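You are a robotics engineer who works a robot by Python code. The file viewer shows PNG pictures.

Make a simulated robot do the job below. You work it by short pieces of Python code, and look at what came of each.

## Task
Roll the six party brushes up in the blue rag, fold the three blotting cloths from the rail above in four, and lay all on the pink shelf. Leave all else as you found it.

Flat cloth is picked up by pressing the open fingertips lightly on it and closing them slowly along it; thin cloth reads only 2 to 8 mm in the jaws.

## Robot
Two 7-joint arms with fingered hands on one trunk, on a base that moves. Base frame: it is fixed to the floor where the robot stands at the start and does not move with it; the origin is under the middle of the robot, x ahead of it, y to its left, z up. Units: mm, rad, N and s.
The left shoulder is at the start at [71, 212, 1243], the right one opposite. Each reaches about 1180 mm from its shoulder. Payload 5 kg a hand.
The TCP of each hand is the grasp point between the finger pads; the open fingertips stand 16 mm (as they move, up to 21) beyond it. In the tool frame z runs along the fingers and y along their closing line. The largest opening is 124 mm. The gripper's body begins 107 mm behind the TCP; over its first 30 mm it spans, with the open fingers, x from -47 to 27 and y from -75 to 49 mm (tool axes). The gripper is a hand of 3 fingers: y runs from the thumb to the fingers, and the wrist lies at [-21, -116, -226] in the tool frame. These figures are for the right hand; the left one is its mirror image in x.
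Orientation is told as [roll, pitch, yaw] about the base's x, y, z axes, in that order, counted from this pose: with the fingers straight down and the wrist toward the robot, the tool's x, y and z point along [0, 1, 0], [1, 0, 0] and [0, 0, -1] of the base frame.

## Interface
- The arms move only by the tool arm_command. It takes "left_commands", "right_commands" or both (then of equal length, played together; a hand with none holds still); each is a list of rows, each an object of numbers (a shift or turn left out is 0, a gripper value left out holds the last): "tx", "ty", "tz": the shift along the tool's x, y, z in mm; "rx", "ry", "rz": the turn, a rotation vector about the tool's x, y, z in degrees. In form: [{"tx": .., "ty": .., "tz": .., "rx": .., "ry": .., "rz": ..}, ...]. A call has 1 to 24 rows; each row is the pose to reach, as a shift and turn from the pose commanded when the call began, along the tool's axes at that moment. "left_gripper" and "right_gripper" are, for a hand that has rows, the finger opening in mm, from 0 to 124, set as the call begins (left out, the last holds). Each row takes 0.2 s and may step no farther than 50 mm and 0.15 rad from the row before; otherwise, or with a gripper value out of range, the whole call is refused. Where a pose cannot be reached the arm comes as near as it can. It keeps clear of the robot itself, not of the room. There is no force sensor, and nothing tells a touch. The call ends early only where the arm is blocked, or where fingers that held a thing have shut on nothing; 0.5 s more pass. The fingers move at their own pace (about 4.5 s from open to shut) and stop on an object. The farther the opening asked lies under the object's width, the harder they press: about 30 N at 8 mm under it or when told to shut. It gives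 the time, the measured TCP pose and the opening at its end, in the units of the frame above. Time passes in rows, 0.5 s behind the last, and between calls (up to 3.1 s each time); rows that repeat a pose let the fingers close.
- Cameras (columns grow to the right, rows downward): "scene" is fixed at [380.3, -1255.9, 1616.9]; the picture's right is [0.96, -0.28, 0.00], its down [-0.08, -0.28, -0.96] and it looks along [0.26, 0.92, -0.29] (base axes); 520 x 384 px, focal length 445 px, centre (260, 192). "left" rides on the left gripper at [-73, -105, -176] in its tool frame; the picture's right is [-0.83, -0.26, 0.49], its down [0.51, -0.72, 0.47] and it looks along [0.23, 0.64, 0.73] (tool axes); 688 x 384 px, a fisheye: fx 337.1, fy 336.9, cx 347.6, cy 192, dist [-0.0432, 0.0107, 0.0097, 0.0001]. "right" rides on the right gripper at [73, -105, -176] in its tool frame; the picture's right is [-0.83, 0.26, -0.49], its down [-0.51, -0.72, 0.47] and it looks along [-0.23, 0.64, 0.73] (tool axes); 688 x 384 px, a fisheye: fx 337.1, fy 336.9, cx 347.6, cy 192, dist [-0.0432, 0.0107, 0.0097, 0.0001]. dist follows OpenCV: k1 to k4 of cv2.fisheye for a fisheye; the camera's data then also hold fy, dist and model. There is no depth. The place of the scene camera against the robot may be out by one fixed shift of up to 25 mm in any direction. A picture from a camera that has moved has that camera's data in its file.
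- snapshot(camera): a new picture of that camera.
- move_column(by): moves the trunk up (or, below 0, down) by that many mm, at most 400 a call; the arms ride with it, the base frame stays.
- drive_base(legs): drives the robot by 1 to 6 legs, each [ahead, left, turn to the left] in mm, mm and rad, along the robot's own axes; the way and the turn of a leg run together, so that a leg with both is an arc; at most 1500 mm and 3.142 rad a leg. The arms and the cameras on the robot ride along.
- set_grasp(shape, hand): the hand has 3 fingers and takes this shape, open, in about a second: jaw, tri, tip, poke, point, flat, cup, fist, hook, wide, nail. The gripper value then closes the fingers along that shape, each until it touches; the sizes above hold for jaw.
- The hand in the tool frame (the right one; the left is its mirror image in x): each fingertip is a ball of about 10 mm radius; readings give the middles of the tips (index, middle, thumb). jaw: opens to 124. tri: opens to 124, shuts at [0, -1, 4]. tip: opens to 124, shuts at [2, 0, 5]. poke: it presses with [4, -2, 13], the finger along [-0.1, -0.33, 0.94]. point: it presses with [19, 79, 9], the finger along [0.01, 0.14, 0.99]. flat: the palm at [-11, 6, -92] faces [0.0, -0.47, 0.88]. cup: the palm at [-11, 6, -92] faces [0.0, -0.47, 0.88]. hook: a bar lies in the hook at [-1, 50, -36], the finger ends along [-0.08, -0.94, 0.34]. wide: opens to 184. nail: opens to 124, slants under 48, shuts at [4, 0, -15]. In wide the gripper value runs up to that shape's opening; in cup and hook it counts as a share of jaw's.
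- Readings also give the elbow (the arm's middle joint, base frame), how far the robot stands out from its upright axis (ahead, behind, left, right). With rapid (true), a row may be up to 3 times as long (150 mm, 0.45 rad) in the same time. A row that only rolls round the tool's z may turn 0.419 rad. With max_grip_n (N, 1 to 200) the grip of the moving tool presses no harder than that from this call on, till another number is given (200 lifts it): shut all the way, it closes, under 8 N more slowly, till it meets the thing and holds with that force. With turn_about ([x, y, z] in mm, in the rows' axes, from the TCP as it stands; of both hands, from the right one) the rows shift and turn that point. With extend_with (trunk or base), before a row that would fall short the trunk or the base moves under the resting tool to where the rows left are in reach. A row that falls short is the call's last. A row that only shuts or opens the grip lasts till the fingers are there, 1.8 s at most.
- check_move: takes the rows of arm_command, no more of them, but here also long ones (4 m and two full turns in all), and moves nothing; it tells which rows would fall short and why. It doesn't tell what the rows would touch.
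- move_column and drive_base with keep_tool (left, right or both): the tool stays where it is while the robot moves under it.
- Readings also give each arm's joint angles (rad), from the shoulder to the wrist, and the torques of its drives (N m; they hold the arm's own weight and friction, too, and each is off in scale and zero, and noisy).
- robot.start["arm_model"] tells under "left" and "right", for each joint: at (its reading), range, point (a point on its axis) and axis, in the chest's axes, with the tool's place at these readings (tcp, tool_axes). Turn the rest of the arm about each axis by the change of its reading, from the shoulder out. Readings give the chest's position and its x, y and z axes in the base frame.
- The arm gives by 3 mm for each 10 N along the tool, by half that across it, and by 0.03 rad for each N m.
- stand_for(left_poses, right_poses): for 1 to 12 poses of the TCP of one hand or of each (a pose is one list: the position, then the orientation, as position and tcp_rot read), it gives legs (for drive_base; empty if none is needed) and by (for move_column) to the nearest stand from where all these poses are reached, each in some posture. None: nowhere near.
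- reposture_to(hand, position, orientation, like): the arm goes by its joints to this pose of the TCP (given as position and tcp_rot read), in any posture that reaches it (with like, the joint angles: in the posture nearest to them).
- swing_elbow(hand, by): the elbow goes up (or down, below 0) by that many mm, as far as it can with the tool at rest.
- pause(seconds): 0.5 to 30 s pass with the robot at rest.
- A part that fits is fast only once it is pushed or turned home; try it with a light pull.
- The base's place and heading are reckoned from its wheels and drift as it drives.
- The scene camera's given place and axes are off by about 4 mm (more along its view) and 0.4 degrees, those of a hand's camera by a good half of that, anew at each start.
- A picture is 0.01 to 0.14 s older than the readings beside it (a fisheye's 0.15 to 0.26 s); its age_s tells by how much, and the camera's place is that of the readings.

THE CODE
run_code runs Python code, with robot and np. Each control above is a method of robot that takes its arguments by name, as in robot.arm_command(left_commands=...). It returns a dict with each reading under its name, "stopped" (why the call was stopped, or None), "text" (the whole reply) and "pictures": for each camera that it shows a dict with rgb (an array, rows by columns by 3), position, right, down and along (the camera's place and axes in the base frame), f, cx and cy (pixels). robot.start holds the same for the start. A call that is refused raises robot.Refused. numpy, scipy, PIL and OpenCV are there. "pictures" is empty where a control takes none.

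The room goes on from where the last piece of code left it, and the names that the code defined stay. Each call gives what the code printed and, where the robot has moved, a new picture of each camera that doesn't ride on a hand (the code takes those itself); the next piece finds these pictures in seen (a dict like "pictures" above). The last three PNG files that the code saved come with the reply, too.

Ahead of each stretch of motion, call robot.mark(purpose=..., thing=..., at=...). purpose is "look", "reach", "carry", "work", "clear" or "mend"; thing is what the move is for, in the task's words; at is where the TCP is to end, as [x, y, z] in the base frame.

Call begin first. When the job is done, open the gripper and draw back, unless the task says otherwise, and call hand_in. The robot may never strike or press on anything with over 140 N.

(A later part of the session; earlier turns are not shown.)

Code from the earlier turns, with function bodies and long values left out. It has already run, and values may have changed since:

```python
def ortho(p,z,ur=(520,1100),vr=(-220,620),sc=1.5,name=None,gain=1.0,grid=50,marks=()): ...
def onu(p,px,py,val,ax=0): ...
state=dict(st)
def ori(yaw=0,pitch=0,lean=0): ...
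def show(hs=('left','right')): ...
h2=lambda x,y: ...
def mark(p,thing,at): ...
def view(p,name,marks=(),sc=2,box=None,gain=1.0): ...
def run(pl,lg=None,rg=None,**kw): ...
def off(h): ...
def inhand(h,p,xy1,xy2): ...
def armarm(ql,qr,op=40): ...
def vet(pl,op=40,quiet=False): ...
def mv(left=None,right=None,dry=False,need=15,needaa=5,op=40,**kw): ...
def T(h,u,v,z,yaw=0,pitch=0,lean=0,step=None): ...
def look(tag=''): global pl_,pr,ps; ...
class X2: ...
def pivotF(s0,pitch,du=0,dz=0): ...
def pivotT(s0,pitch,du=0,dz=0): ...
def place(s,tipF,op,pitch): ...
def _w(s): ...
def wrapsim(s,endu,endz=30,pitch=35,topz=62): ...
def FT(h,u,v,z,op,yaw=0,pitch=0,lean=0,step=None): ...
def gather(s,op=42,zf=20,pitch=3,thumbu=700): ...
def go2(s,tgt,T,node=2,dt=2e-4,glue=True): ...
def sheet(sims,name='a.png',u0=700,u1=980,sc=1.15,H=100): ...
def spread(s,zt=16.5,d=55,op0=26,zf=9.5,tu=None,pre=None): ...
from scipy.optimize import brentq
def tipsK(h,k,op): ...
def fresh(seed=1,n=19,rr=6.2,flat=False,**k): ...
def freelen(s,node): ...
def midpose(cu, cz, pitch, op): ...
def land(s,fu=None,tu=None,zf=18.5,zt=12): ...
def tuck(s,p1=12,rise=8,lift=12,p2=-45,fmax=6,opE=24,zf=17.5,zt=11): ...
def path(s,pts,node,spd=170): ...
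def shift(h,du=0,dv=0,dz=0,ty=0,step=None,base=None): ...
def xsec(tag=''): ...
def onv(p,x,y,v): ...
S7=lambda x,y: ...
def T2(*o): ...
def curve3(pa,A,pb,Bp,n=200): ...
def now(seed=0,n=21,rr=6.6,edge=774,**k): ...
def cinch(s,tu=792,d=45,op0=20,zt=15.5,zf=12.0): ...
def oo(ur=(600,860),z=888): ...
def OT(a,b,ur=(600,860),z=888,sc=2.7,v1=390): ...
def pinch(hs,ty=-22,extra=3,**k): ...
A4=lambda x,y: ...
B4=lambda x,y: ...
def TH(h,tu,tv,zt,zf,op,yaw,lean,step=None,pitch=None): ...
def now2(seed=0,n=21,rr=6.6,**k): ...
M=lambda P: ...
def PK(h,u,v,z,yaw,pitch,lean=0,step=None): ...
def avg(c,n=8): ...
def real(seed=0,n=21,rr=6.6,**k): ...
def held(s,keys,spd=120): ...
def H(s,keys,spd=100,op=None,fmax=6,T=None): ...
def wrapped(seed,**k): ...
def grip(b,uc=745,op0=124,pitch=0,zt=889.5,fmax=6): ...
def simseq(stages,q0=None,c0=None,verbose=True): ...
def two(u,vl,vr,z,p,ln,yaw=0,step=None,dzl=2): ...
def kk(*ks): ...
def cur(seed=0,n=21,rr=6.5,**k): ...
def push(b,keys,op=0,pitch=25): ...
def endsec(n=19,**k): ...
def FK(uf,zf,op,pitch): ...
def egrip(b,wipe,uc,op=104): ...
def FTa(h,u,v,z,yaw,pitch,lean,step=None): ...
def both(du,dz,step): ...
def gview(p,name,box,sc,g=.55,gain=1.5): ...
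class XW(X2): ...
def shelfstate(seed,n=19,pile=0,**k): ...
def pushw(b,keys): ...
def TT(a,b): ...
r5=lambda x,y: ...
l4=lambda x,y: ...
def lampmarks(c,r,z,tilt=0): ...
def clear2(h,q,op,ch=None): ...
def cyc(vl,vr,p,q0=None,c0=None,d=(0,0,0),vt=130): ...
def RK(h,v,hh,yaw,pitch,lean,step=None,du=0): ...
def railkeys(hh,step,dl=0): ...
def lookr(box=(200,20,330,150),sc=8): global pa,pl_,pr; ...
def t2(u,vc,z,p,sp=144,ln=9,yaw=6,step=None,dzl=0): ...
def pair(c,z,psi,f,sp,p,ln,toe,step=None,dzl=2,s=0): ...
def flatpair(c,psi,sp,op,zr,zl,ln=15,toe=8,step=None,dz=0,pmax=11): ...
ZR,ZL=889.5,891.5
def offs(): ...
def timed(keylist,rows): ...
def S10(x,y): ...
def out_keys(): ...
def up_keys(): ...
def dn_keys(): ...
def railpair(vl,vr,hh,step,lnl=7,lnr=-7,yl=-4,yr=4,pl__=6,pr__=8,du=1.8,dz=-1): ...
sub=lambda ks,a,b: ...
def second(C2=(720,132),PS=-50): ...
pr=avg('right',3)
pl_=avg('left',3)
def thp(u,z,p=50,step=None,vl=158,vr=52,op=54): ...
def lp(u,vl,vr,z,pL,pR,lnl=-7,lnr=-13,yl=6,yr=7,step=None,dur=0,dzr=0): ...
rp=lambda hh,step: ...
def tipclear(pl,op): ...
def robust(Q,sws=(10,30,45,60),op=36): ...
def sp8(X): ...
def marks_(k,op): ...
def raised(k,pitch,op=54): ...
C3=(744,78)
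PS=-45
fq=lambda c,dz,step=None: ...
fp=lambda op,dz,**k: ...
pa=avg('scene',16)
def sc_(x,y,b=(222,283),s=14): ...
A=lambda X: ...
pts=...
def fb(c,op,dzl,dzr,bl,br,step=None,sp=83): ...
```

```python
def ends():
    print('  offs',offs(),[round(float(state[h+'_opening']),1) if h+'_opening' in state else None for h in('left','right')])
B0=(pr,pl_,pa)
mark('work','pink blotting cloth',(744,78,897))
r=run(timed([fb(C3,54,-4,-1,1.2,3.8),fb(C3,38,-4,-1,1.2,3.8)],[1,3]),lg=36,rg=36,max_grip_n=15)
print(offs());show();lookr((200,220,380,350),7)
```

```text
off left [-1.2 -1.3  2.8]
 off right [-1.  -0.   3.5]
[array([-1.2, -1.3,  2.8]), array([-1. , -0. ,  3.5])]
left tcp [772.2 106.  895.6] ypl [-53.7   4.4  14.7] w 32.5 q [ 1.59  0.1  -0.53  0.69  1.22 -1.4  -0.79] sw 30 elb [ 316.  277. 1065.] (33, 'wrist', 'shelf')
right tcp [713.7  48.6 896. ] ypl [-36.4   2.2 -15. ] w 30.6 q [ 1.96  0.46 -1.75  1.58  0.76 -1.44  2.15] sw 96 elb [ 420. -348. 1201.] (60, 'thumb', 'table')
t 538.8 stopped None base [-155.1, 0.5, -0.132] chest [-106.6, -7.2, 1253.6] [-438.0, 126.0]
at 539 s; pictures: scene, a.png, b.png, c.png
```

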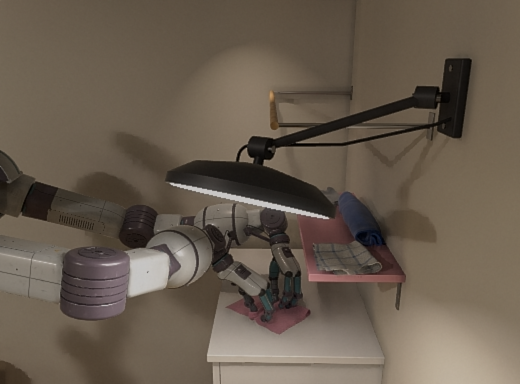

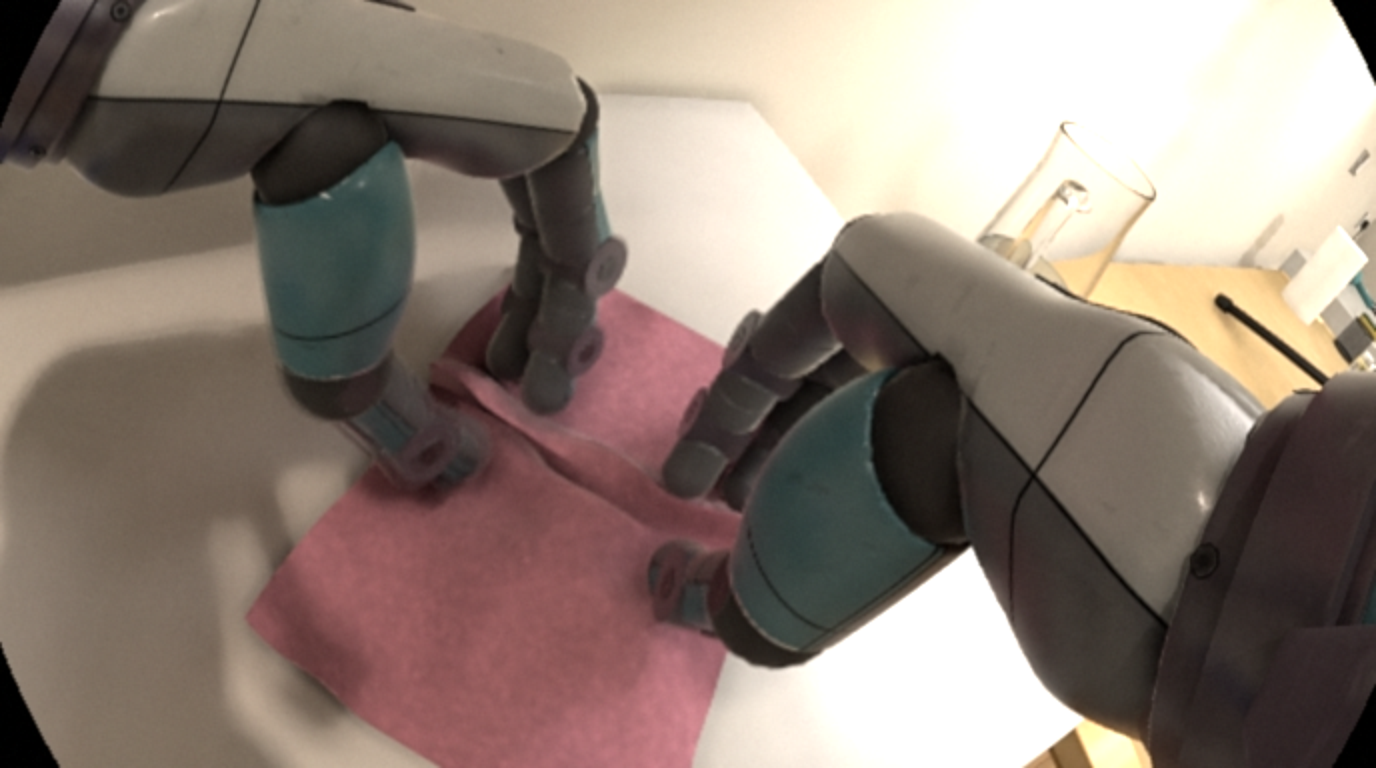

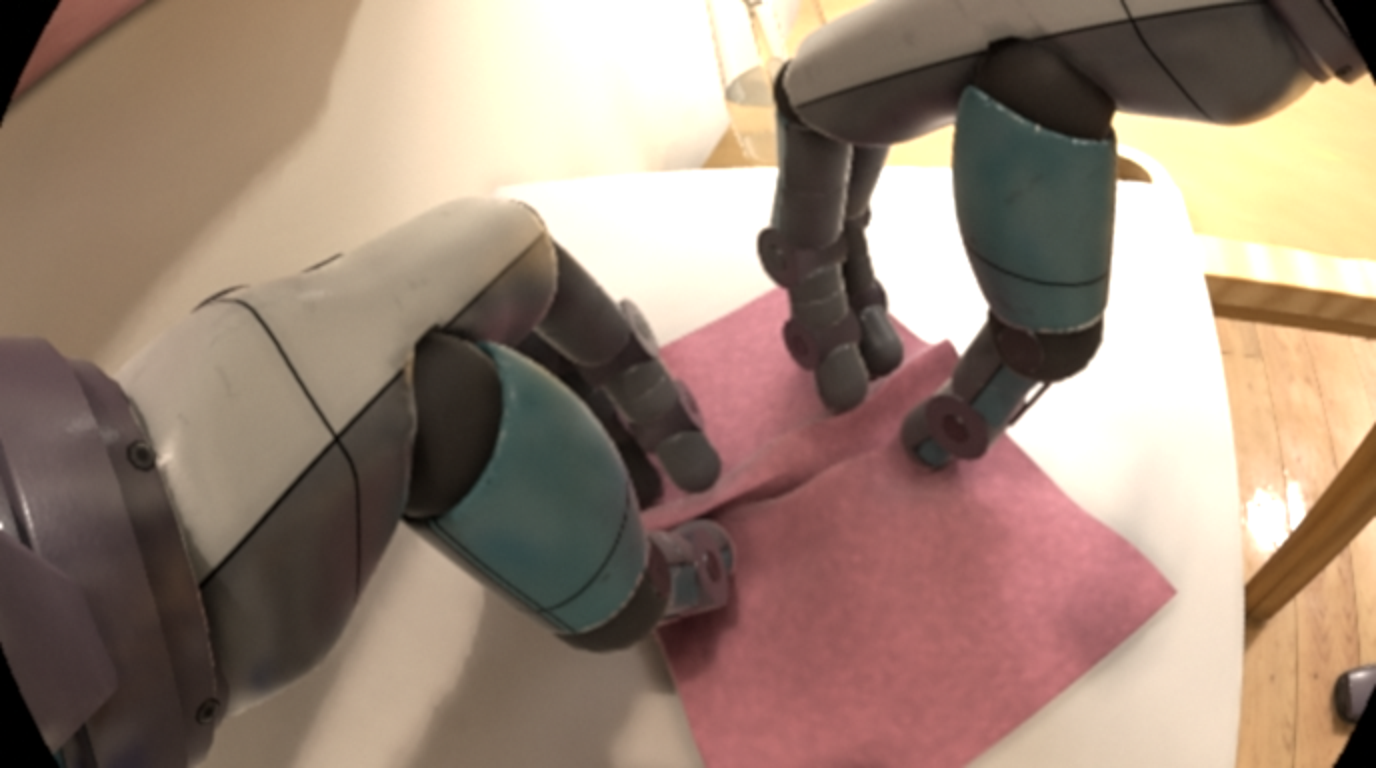

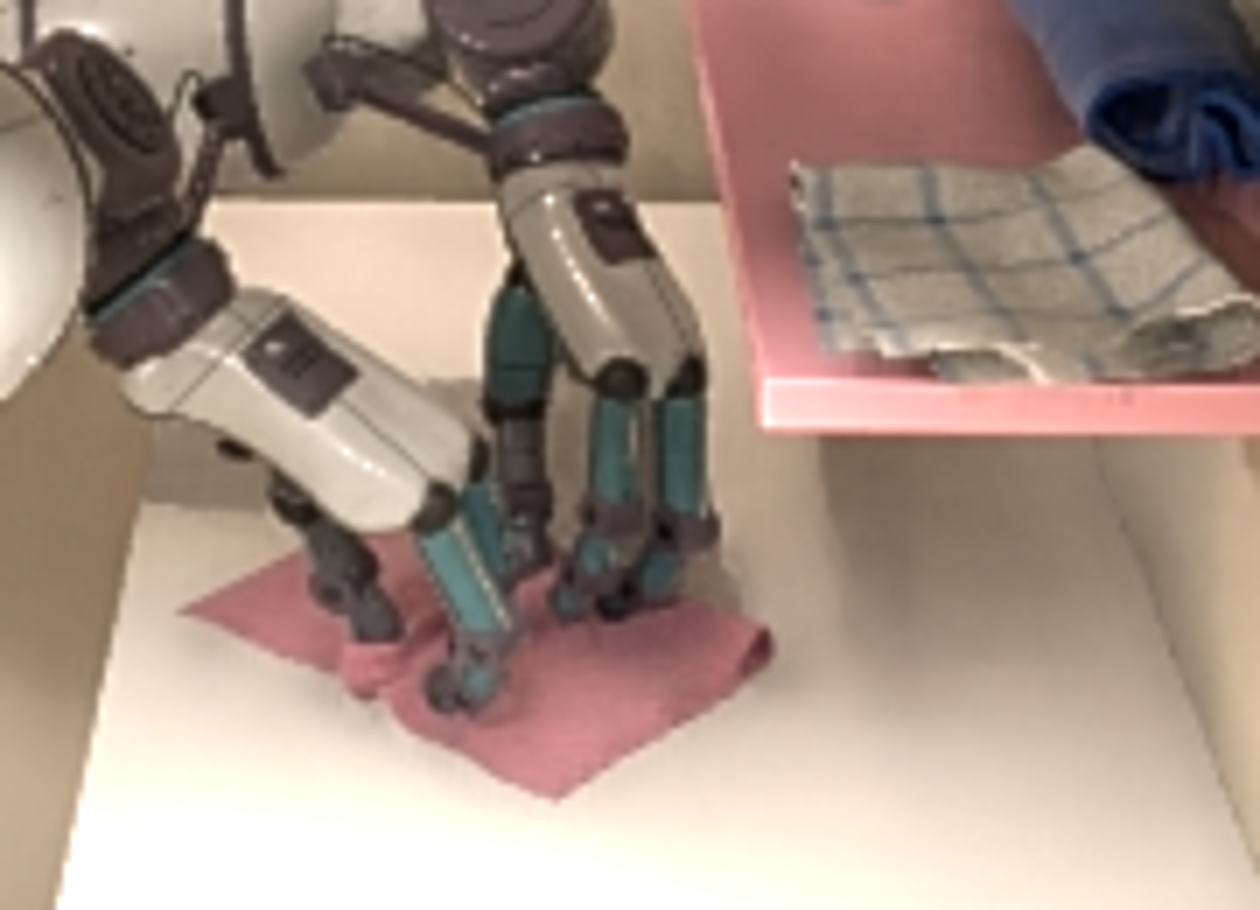

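```python
r=run(timed([fb(C3,22,-4,-1.5,1.0,3.0),fb(C3,10,-3.5,-1.5,.6,1.8),fb(C3,8,-2,0,.5,1.5)],[2,3,2]),lg=0,rg=0,max_grip_n=15)
print(offs());show();lookr((200,220,380,350),7)
```

```text
off right [-0.7  0.   2.4]
[array([-1.1, -0.4,  1.4]), array([-0.7,  0. ,  2.4])]
left tcp [772.2 107.  896.4] ypl [-53.8  10.3  14.8] w 9.0 q [ 1.55  0.13 -0.51  0.74  1.29 -1.36 -0.83] sw 29 elb [ 305.  289. 1046.] (47, 'wrist', 'shelf')
right tcp [714.   48.7 897. ] ypl [-36.8   7.7 -15.1] w 11.7 q [ 1.97  0.44 -1.8   1.6   0.69 -1.49  2.21] sw 98 elb [ 423. -337. 1206.] (58, 'thumb', 'table')
t 541.2 stopped None base [-155.2, 0.6, -0.132] chest [-106.2, -6.8, 1253.0] [-438.0, 126.0]
at 541 s; pictures: scene, a.png, b.png, c.png
```

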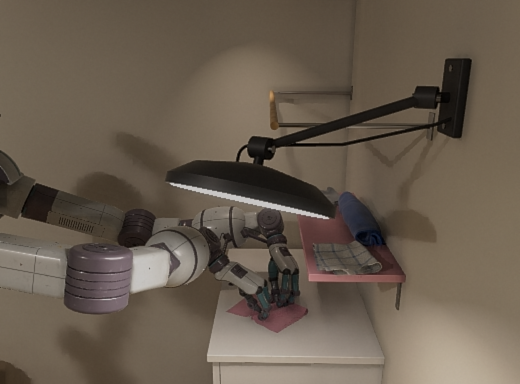

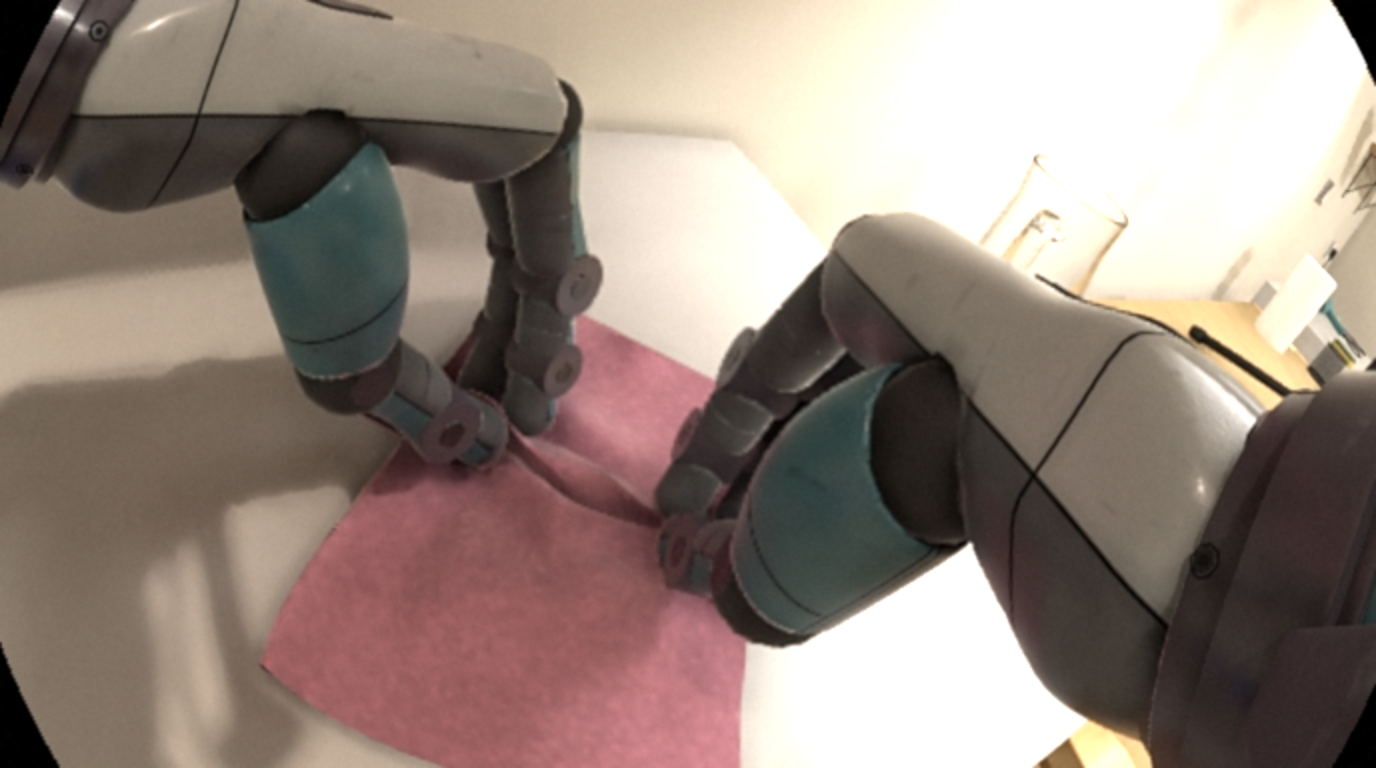

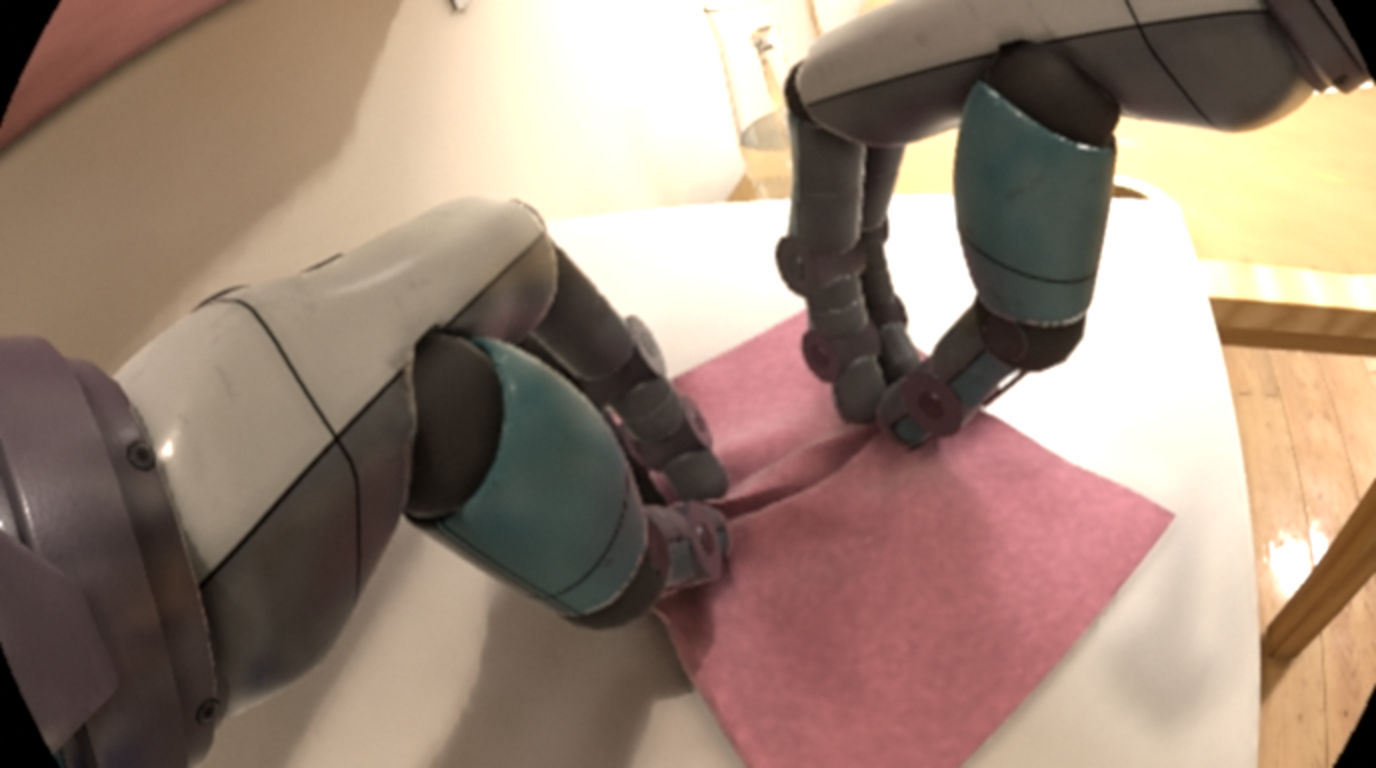

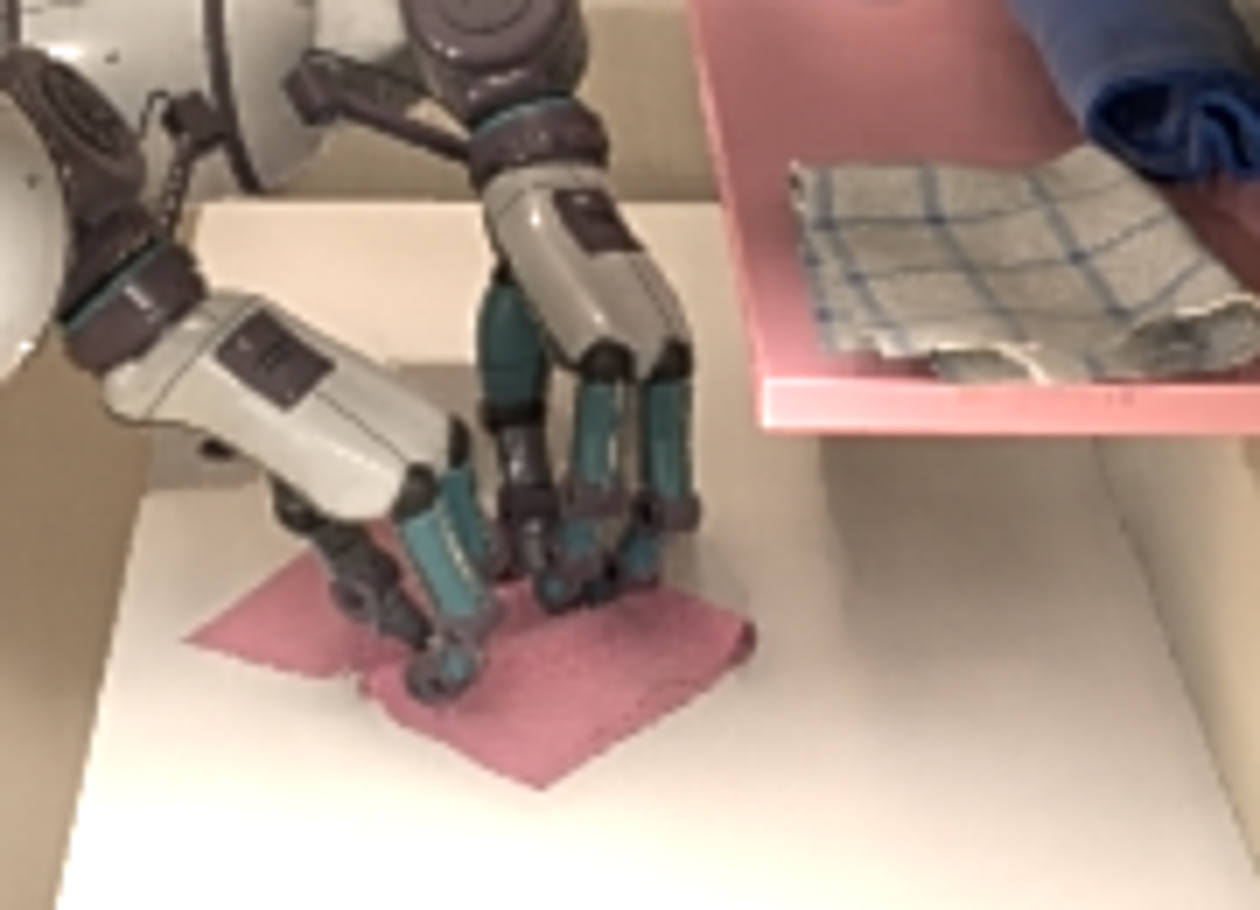

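```python
pa=avg('scene',12)
pts={'topleft':onu(pl_,*h2(1173,515),879,2),'foldleft':onu(pr,*h2(261,662),885,2),'right':onu(pa,*sc_(541,789,(200,220),7),879,2),'foldright_b':onu(pa,*sc_(750,660,(200,220),7),879,2)}
for k_,X in pts.items(): print(k_,np.round(X),A(X))
view(pr,'a.png',sc=6,box=(150,150,400,360),gain=1.6);view(pl_,'b.png',sc=6,box=(300,140,540,340),gain=1.5)
view(pa,'c.png',sc=14,box=(220,283,322,345),gain=2.0)
```

```text
topleft [615.  74. 879.] (383, 487)
foldleft [698. 191. 885.] (359, 629)
right [764. -30. 879.] (562, 519)
foldright_b [853.  62. 879.] (559, 647)
at 541 s; pictures: a.png, b.png, c.png
```

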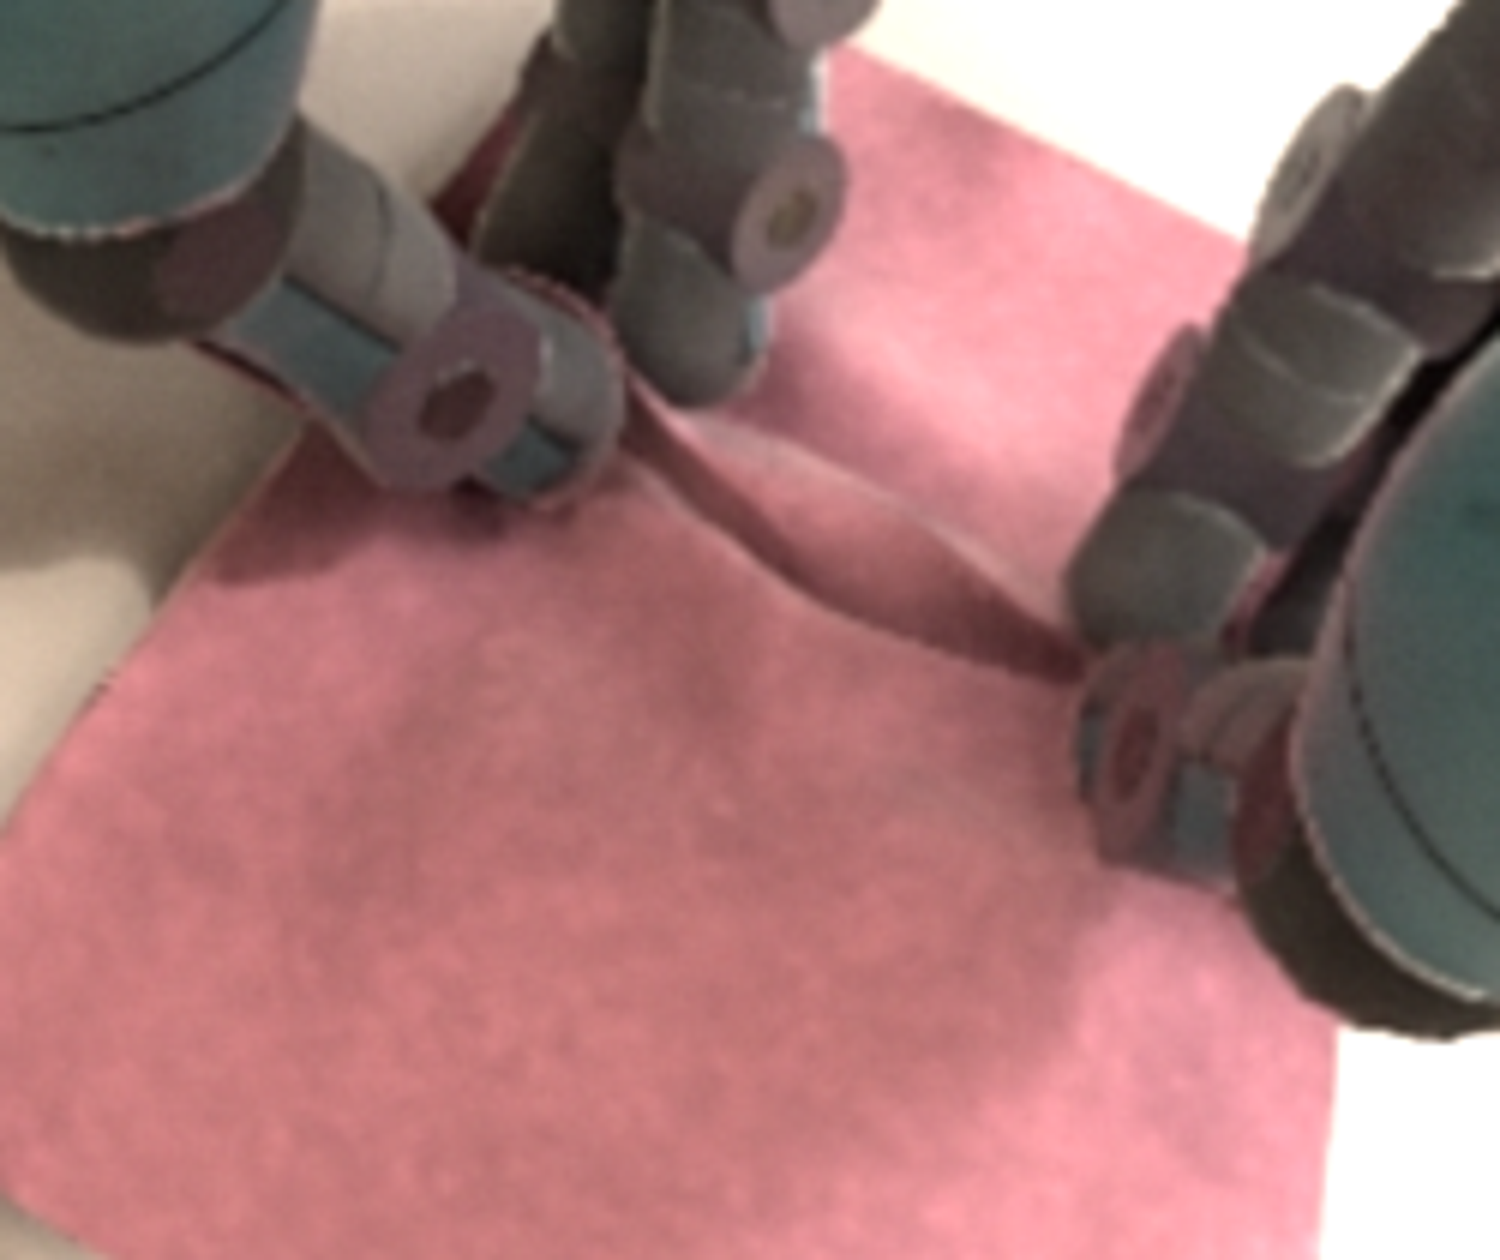

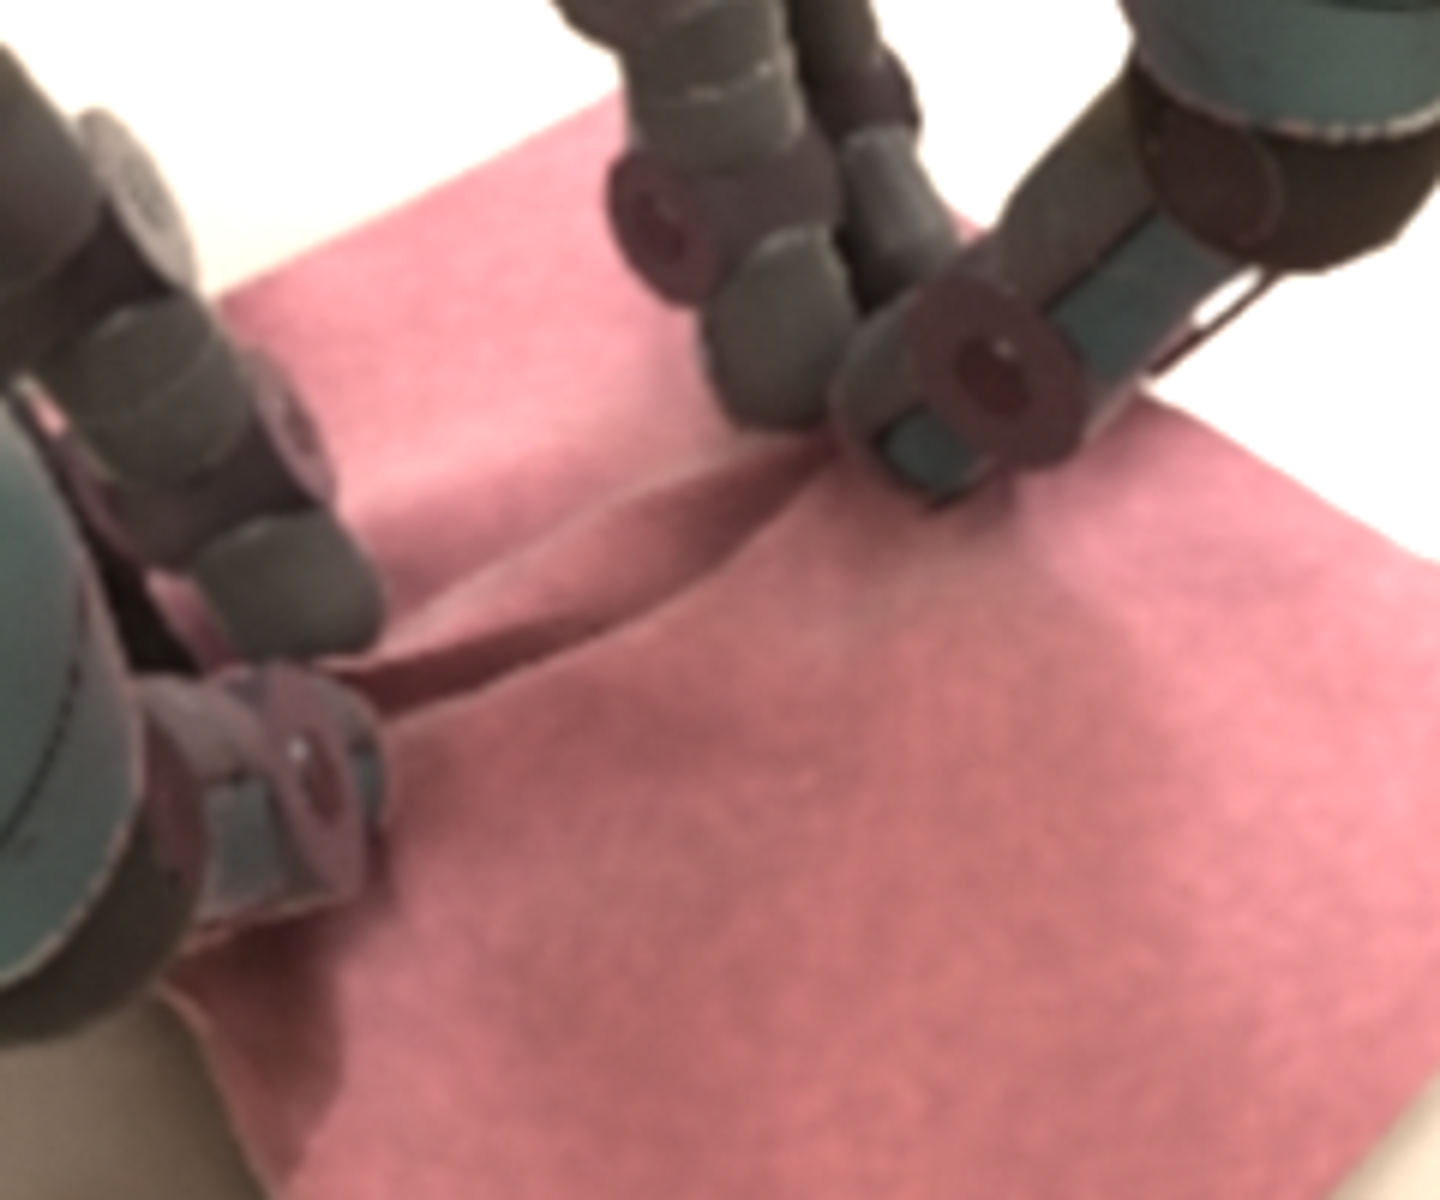

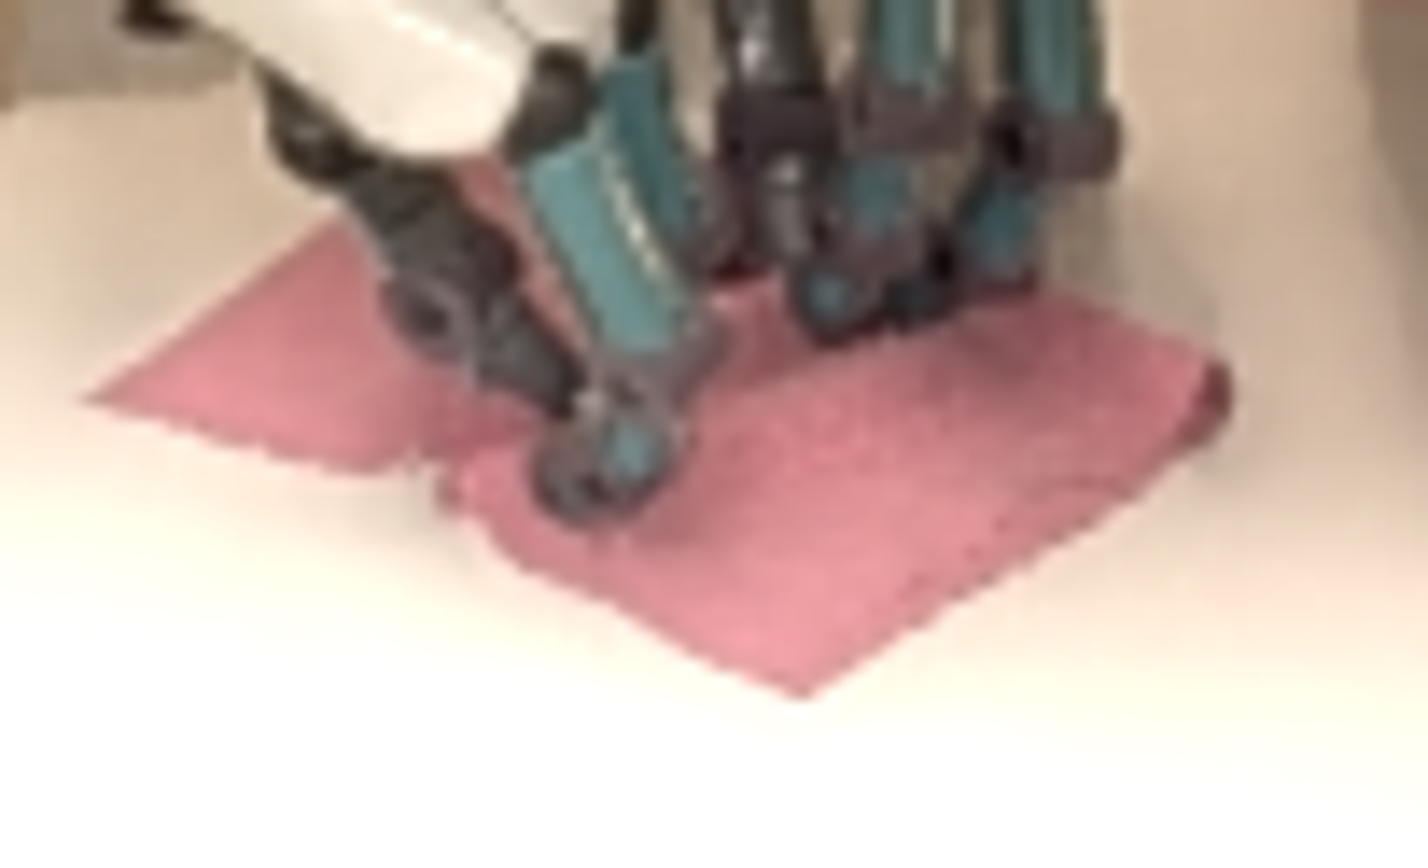

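```python
d4=kk(pair(C3,915,PS,0,83,11,15,8.5,7),pair((738,84),950,PS,0,84,15,15,9,13))
mark('work','pink blotting cloth',(738,84,950))
r=mv(**d4,op=10,smooth=1)
show();lookr((200,220,380,350),7)
```

```text
vet 7 rows {'left': ((38, 'palm', 'shelf', 6), 'marg', (0.53, 2), 'sw', 28, 'err', 0), 'right': ((94, 'elbow', 'lamp', 6), 'marg', (0.42, 6), 'sw', 100, 'err', 0)} arms (18, 'cam', 'cam', 0)
left tcp [766.6 112.6 953.4] ypl [-54.1  14.9  15.1] w 1.1 q [ 1.53  0.16 -0.46  0.86  1.33 -1.4  -0.78] sw 27 elb [ 299.  307. 1044.] (38, 'palm', 'shelf')
right tcp [707.   53.9 950.8] ypl [-36.2  14.9 -15. ] w 5.0 q [ 2.04  0.42 -1.82  1.67  0.64 -1.6   2.21] sw 100 elb [ 426. -329. 1235.] (107, 'thumb', 'table')
t 543.8 stopped None base [-155.2, 0.5, -0.132] chest [-105.8, -7.1, 1253.8] [-438.0, 126.0]
at 544 s; pictures: scene, a.png, b.png, c.png
```

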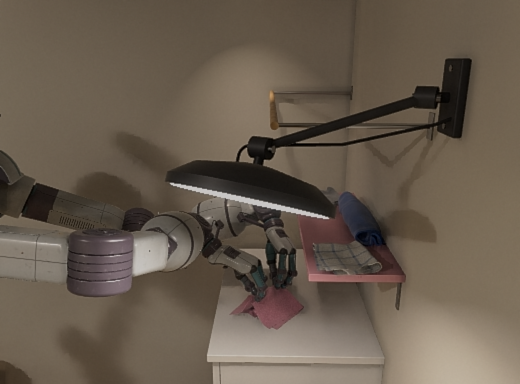

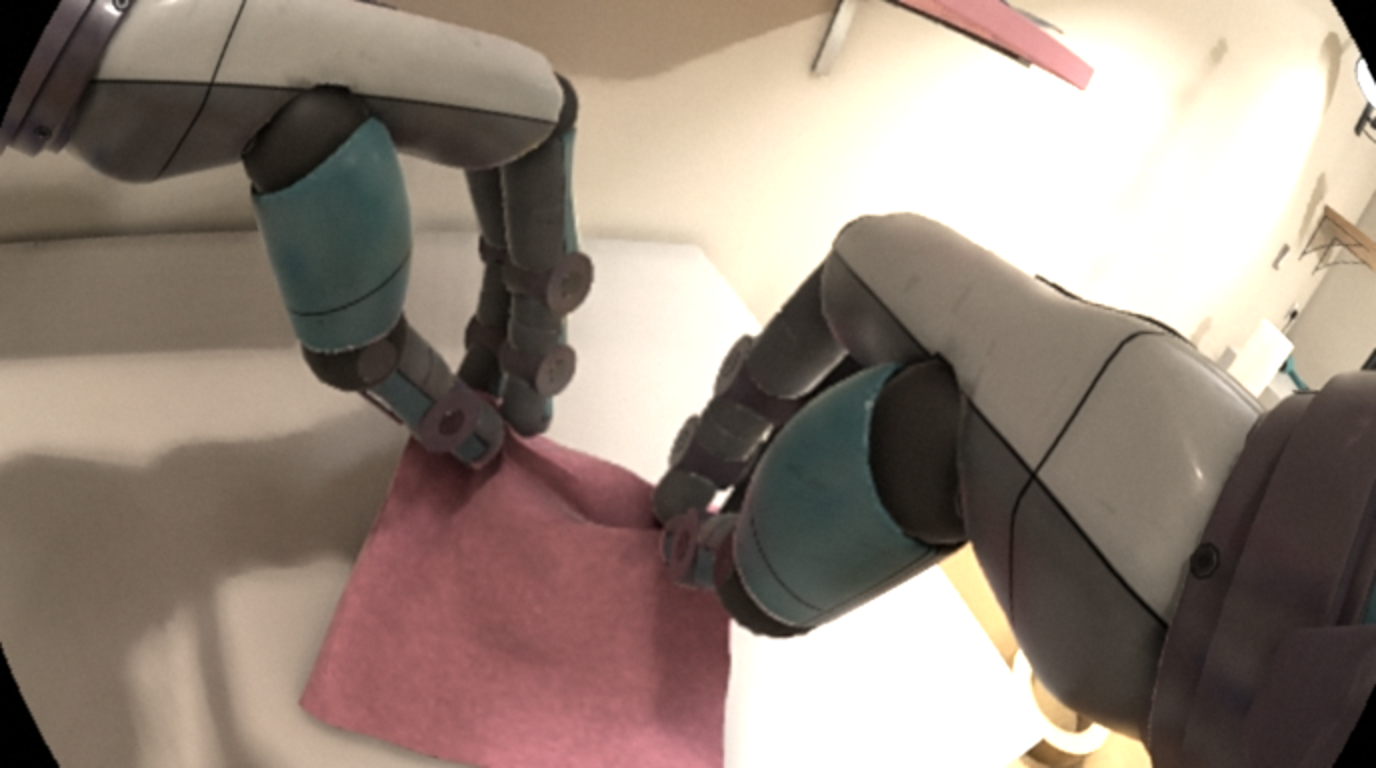

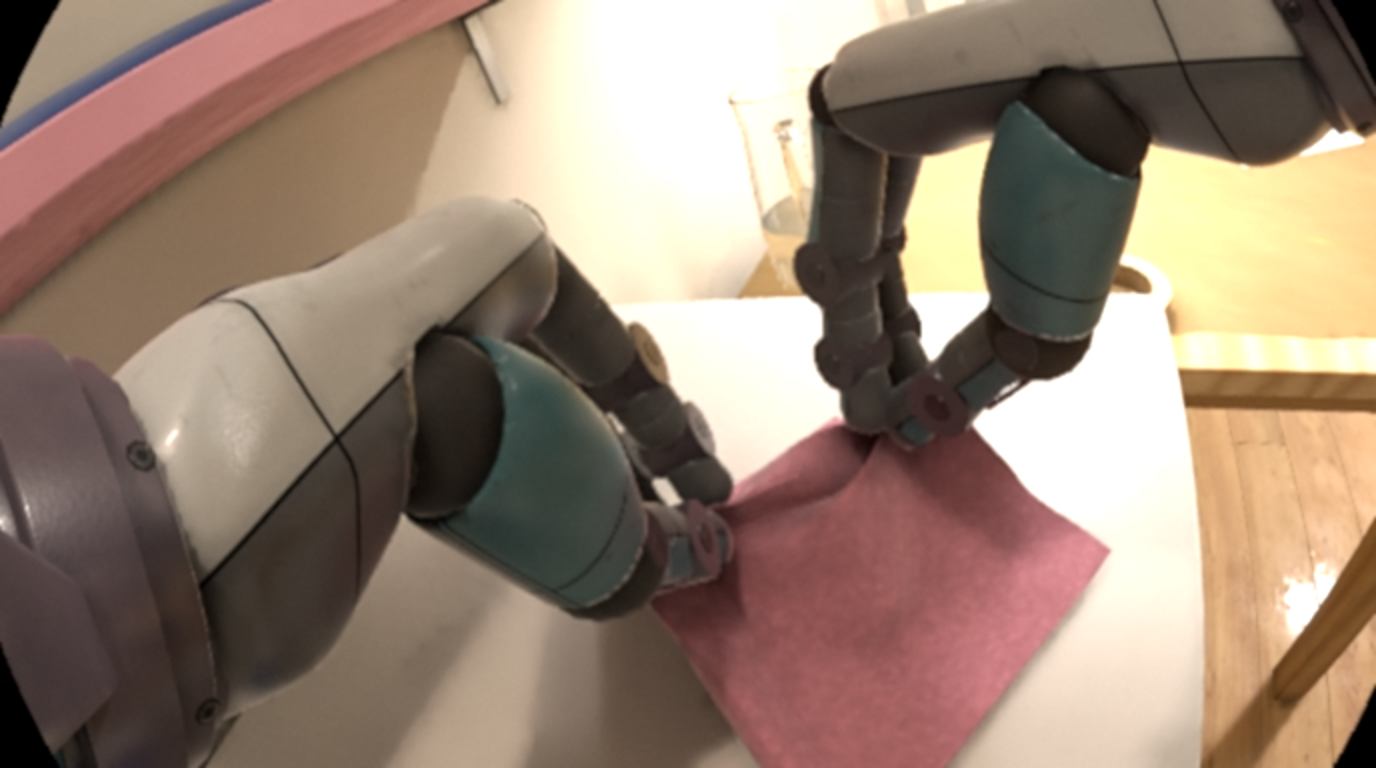

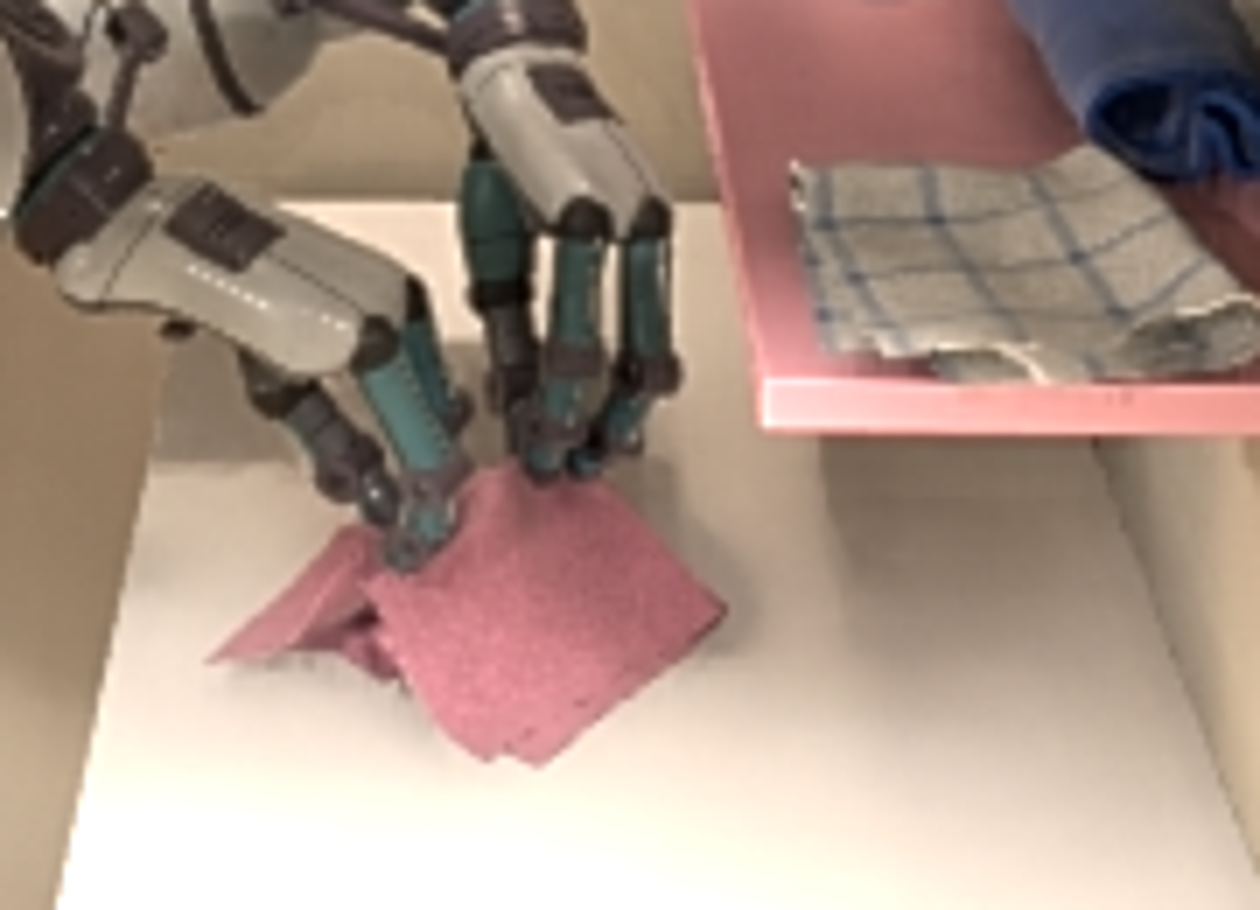

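```python
pa=avg('scene',24);view(pa,'c.png',sc=16,box=(224,278,312,336),gain=2.1)
view(pr,'a.png',sc=5,box=(130,150,420,384),gain=1.6);view(pl_,'b.png',sc=5,box=(300,150,590,384),gain=1.5)
```

```text
at 544 s; pictures: c.png, a.png, b.png
```

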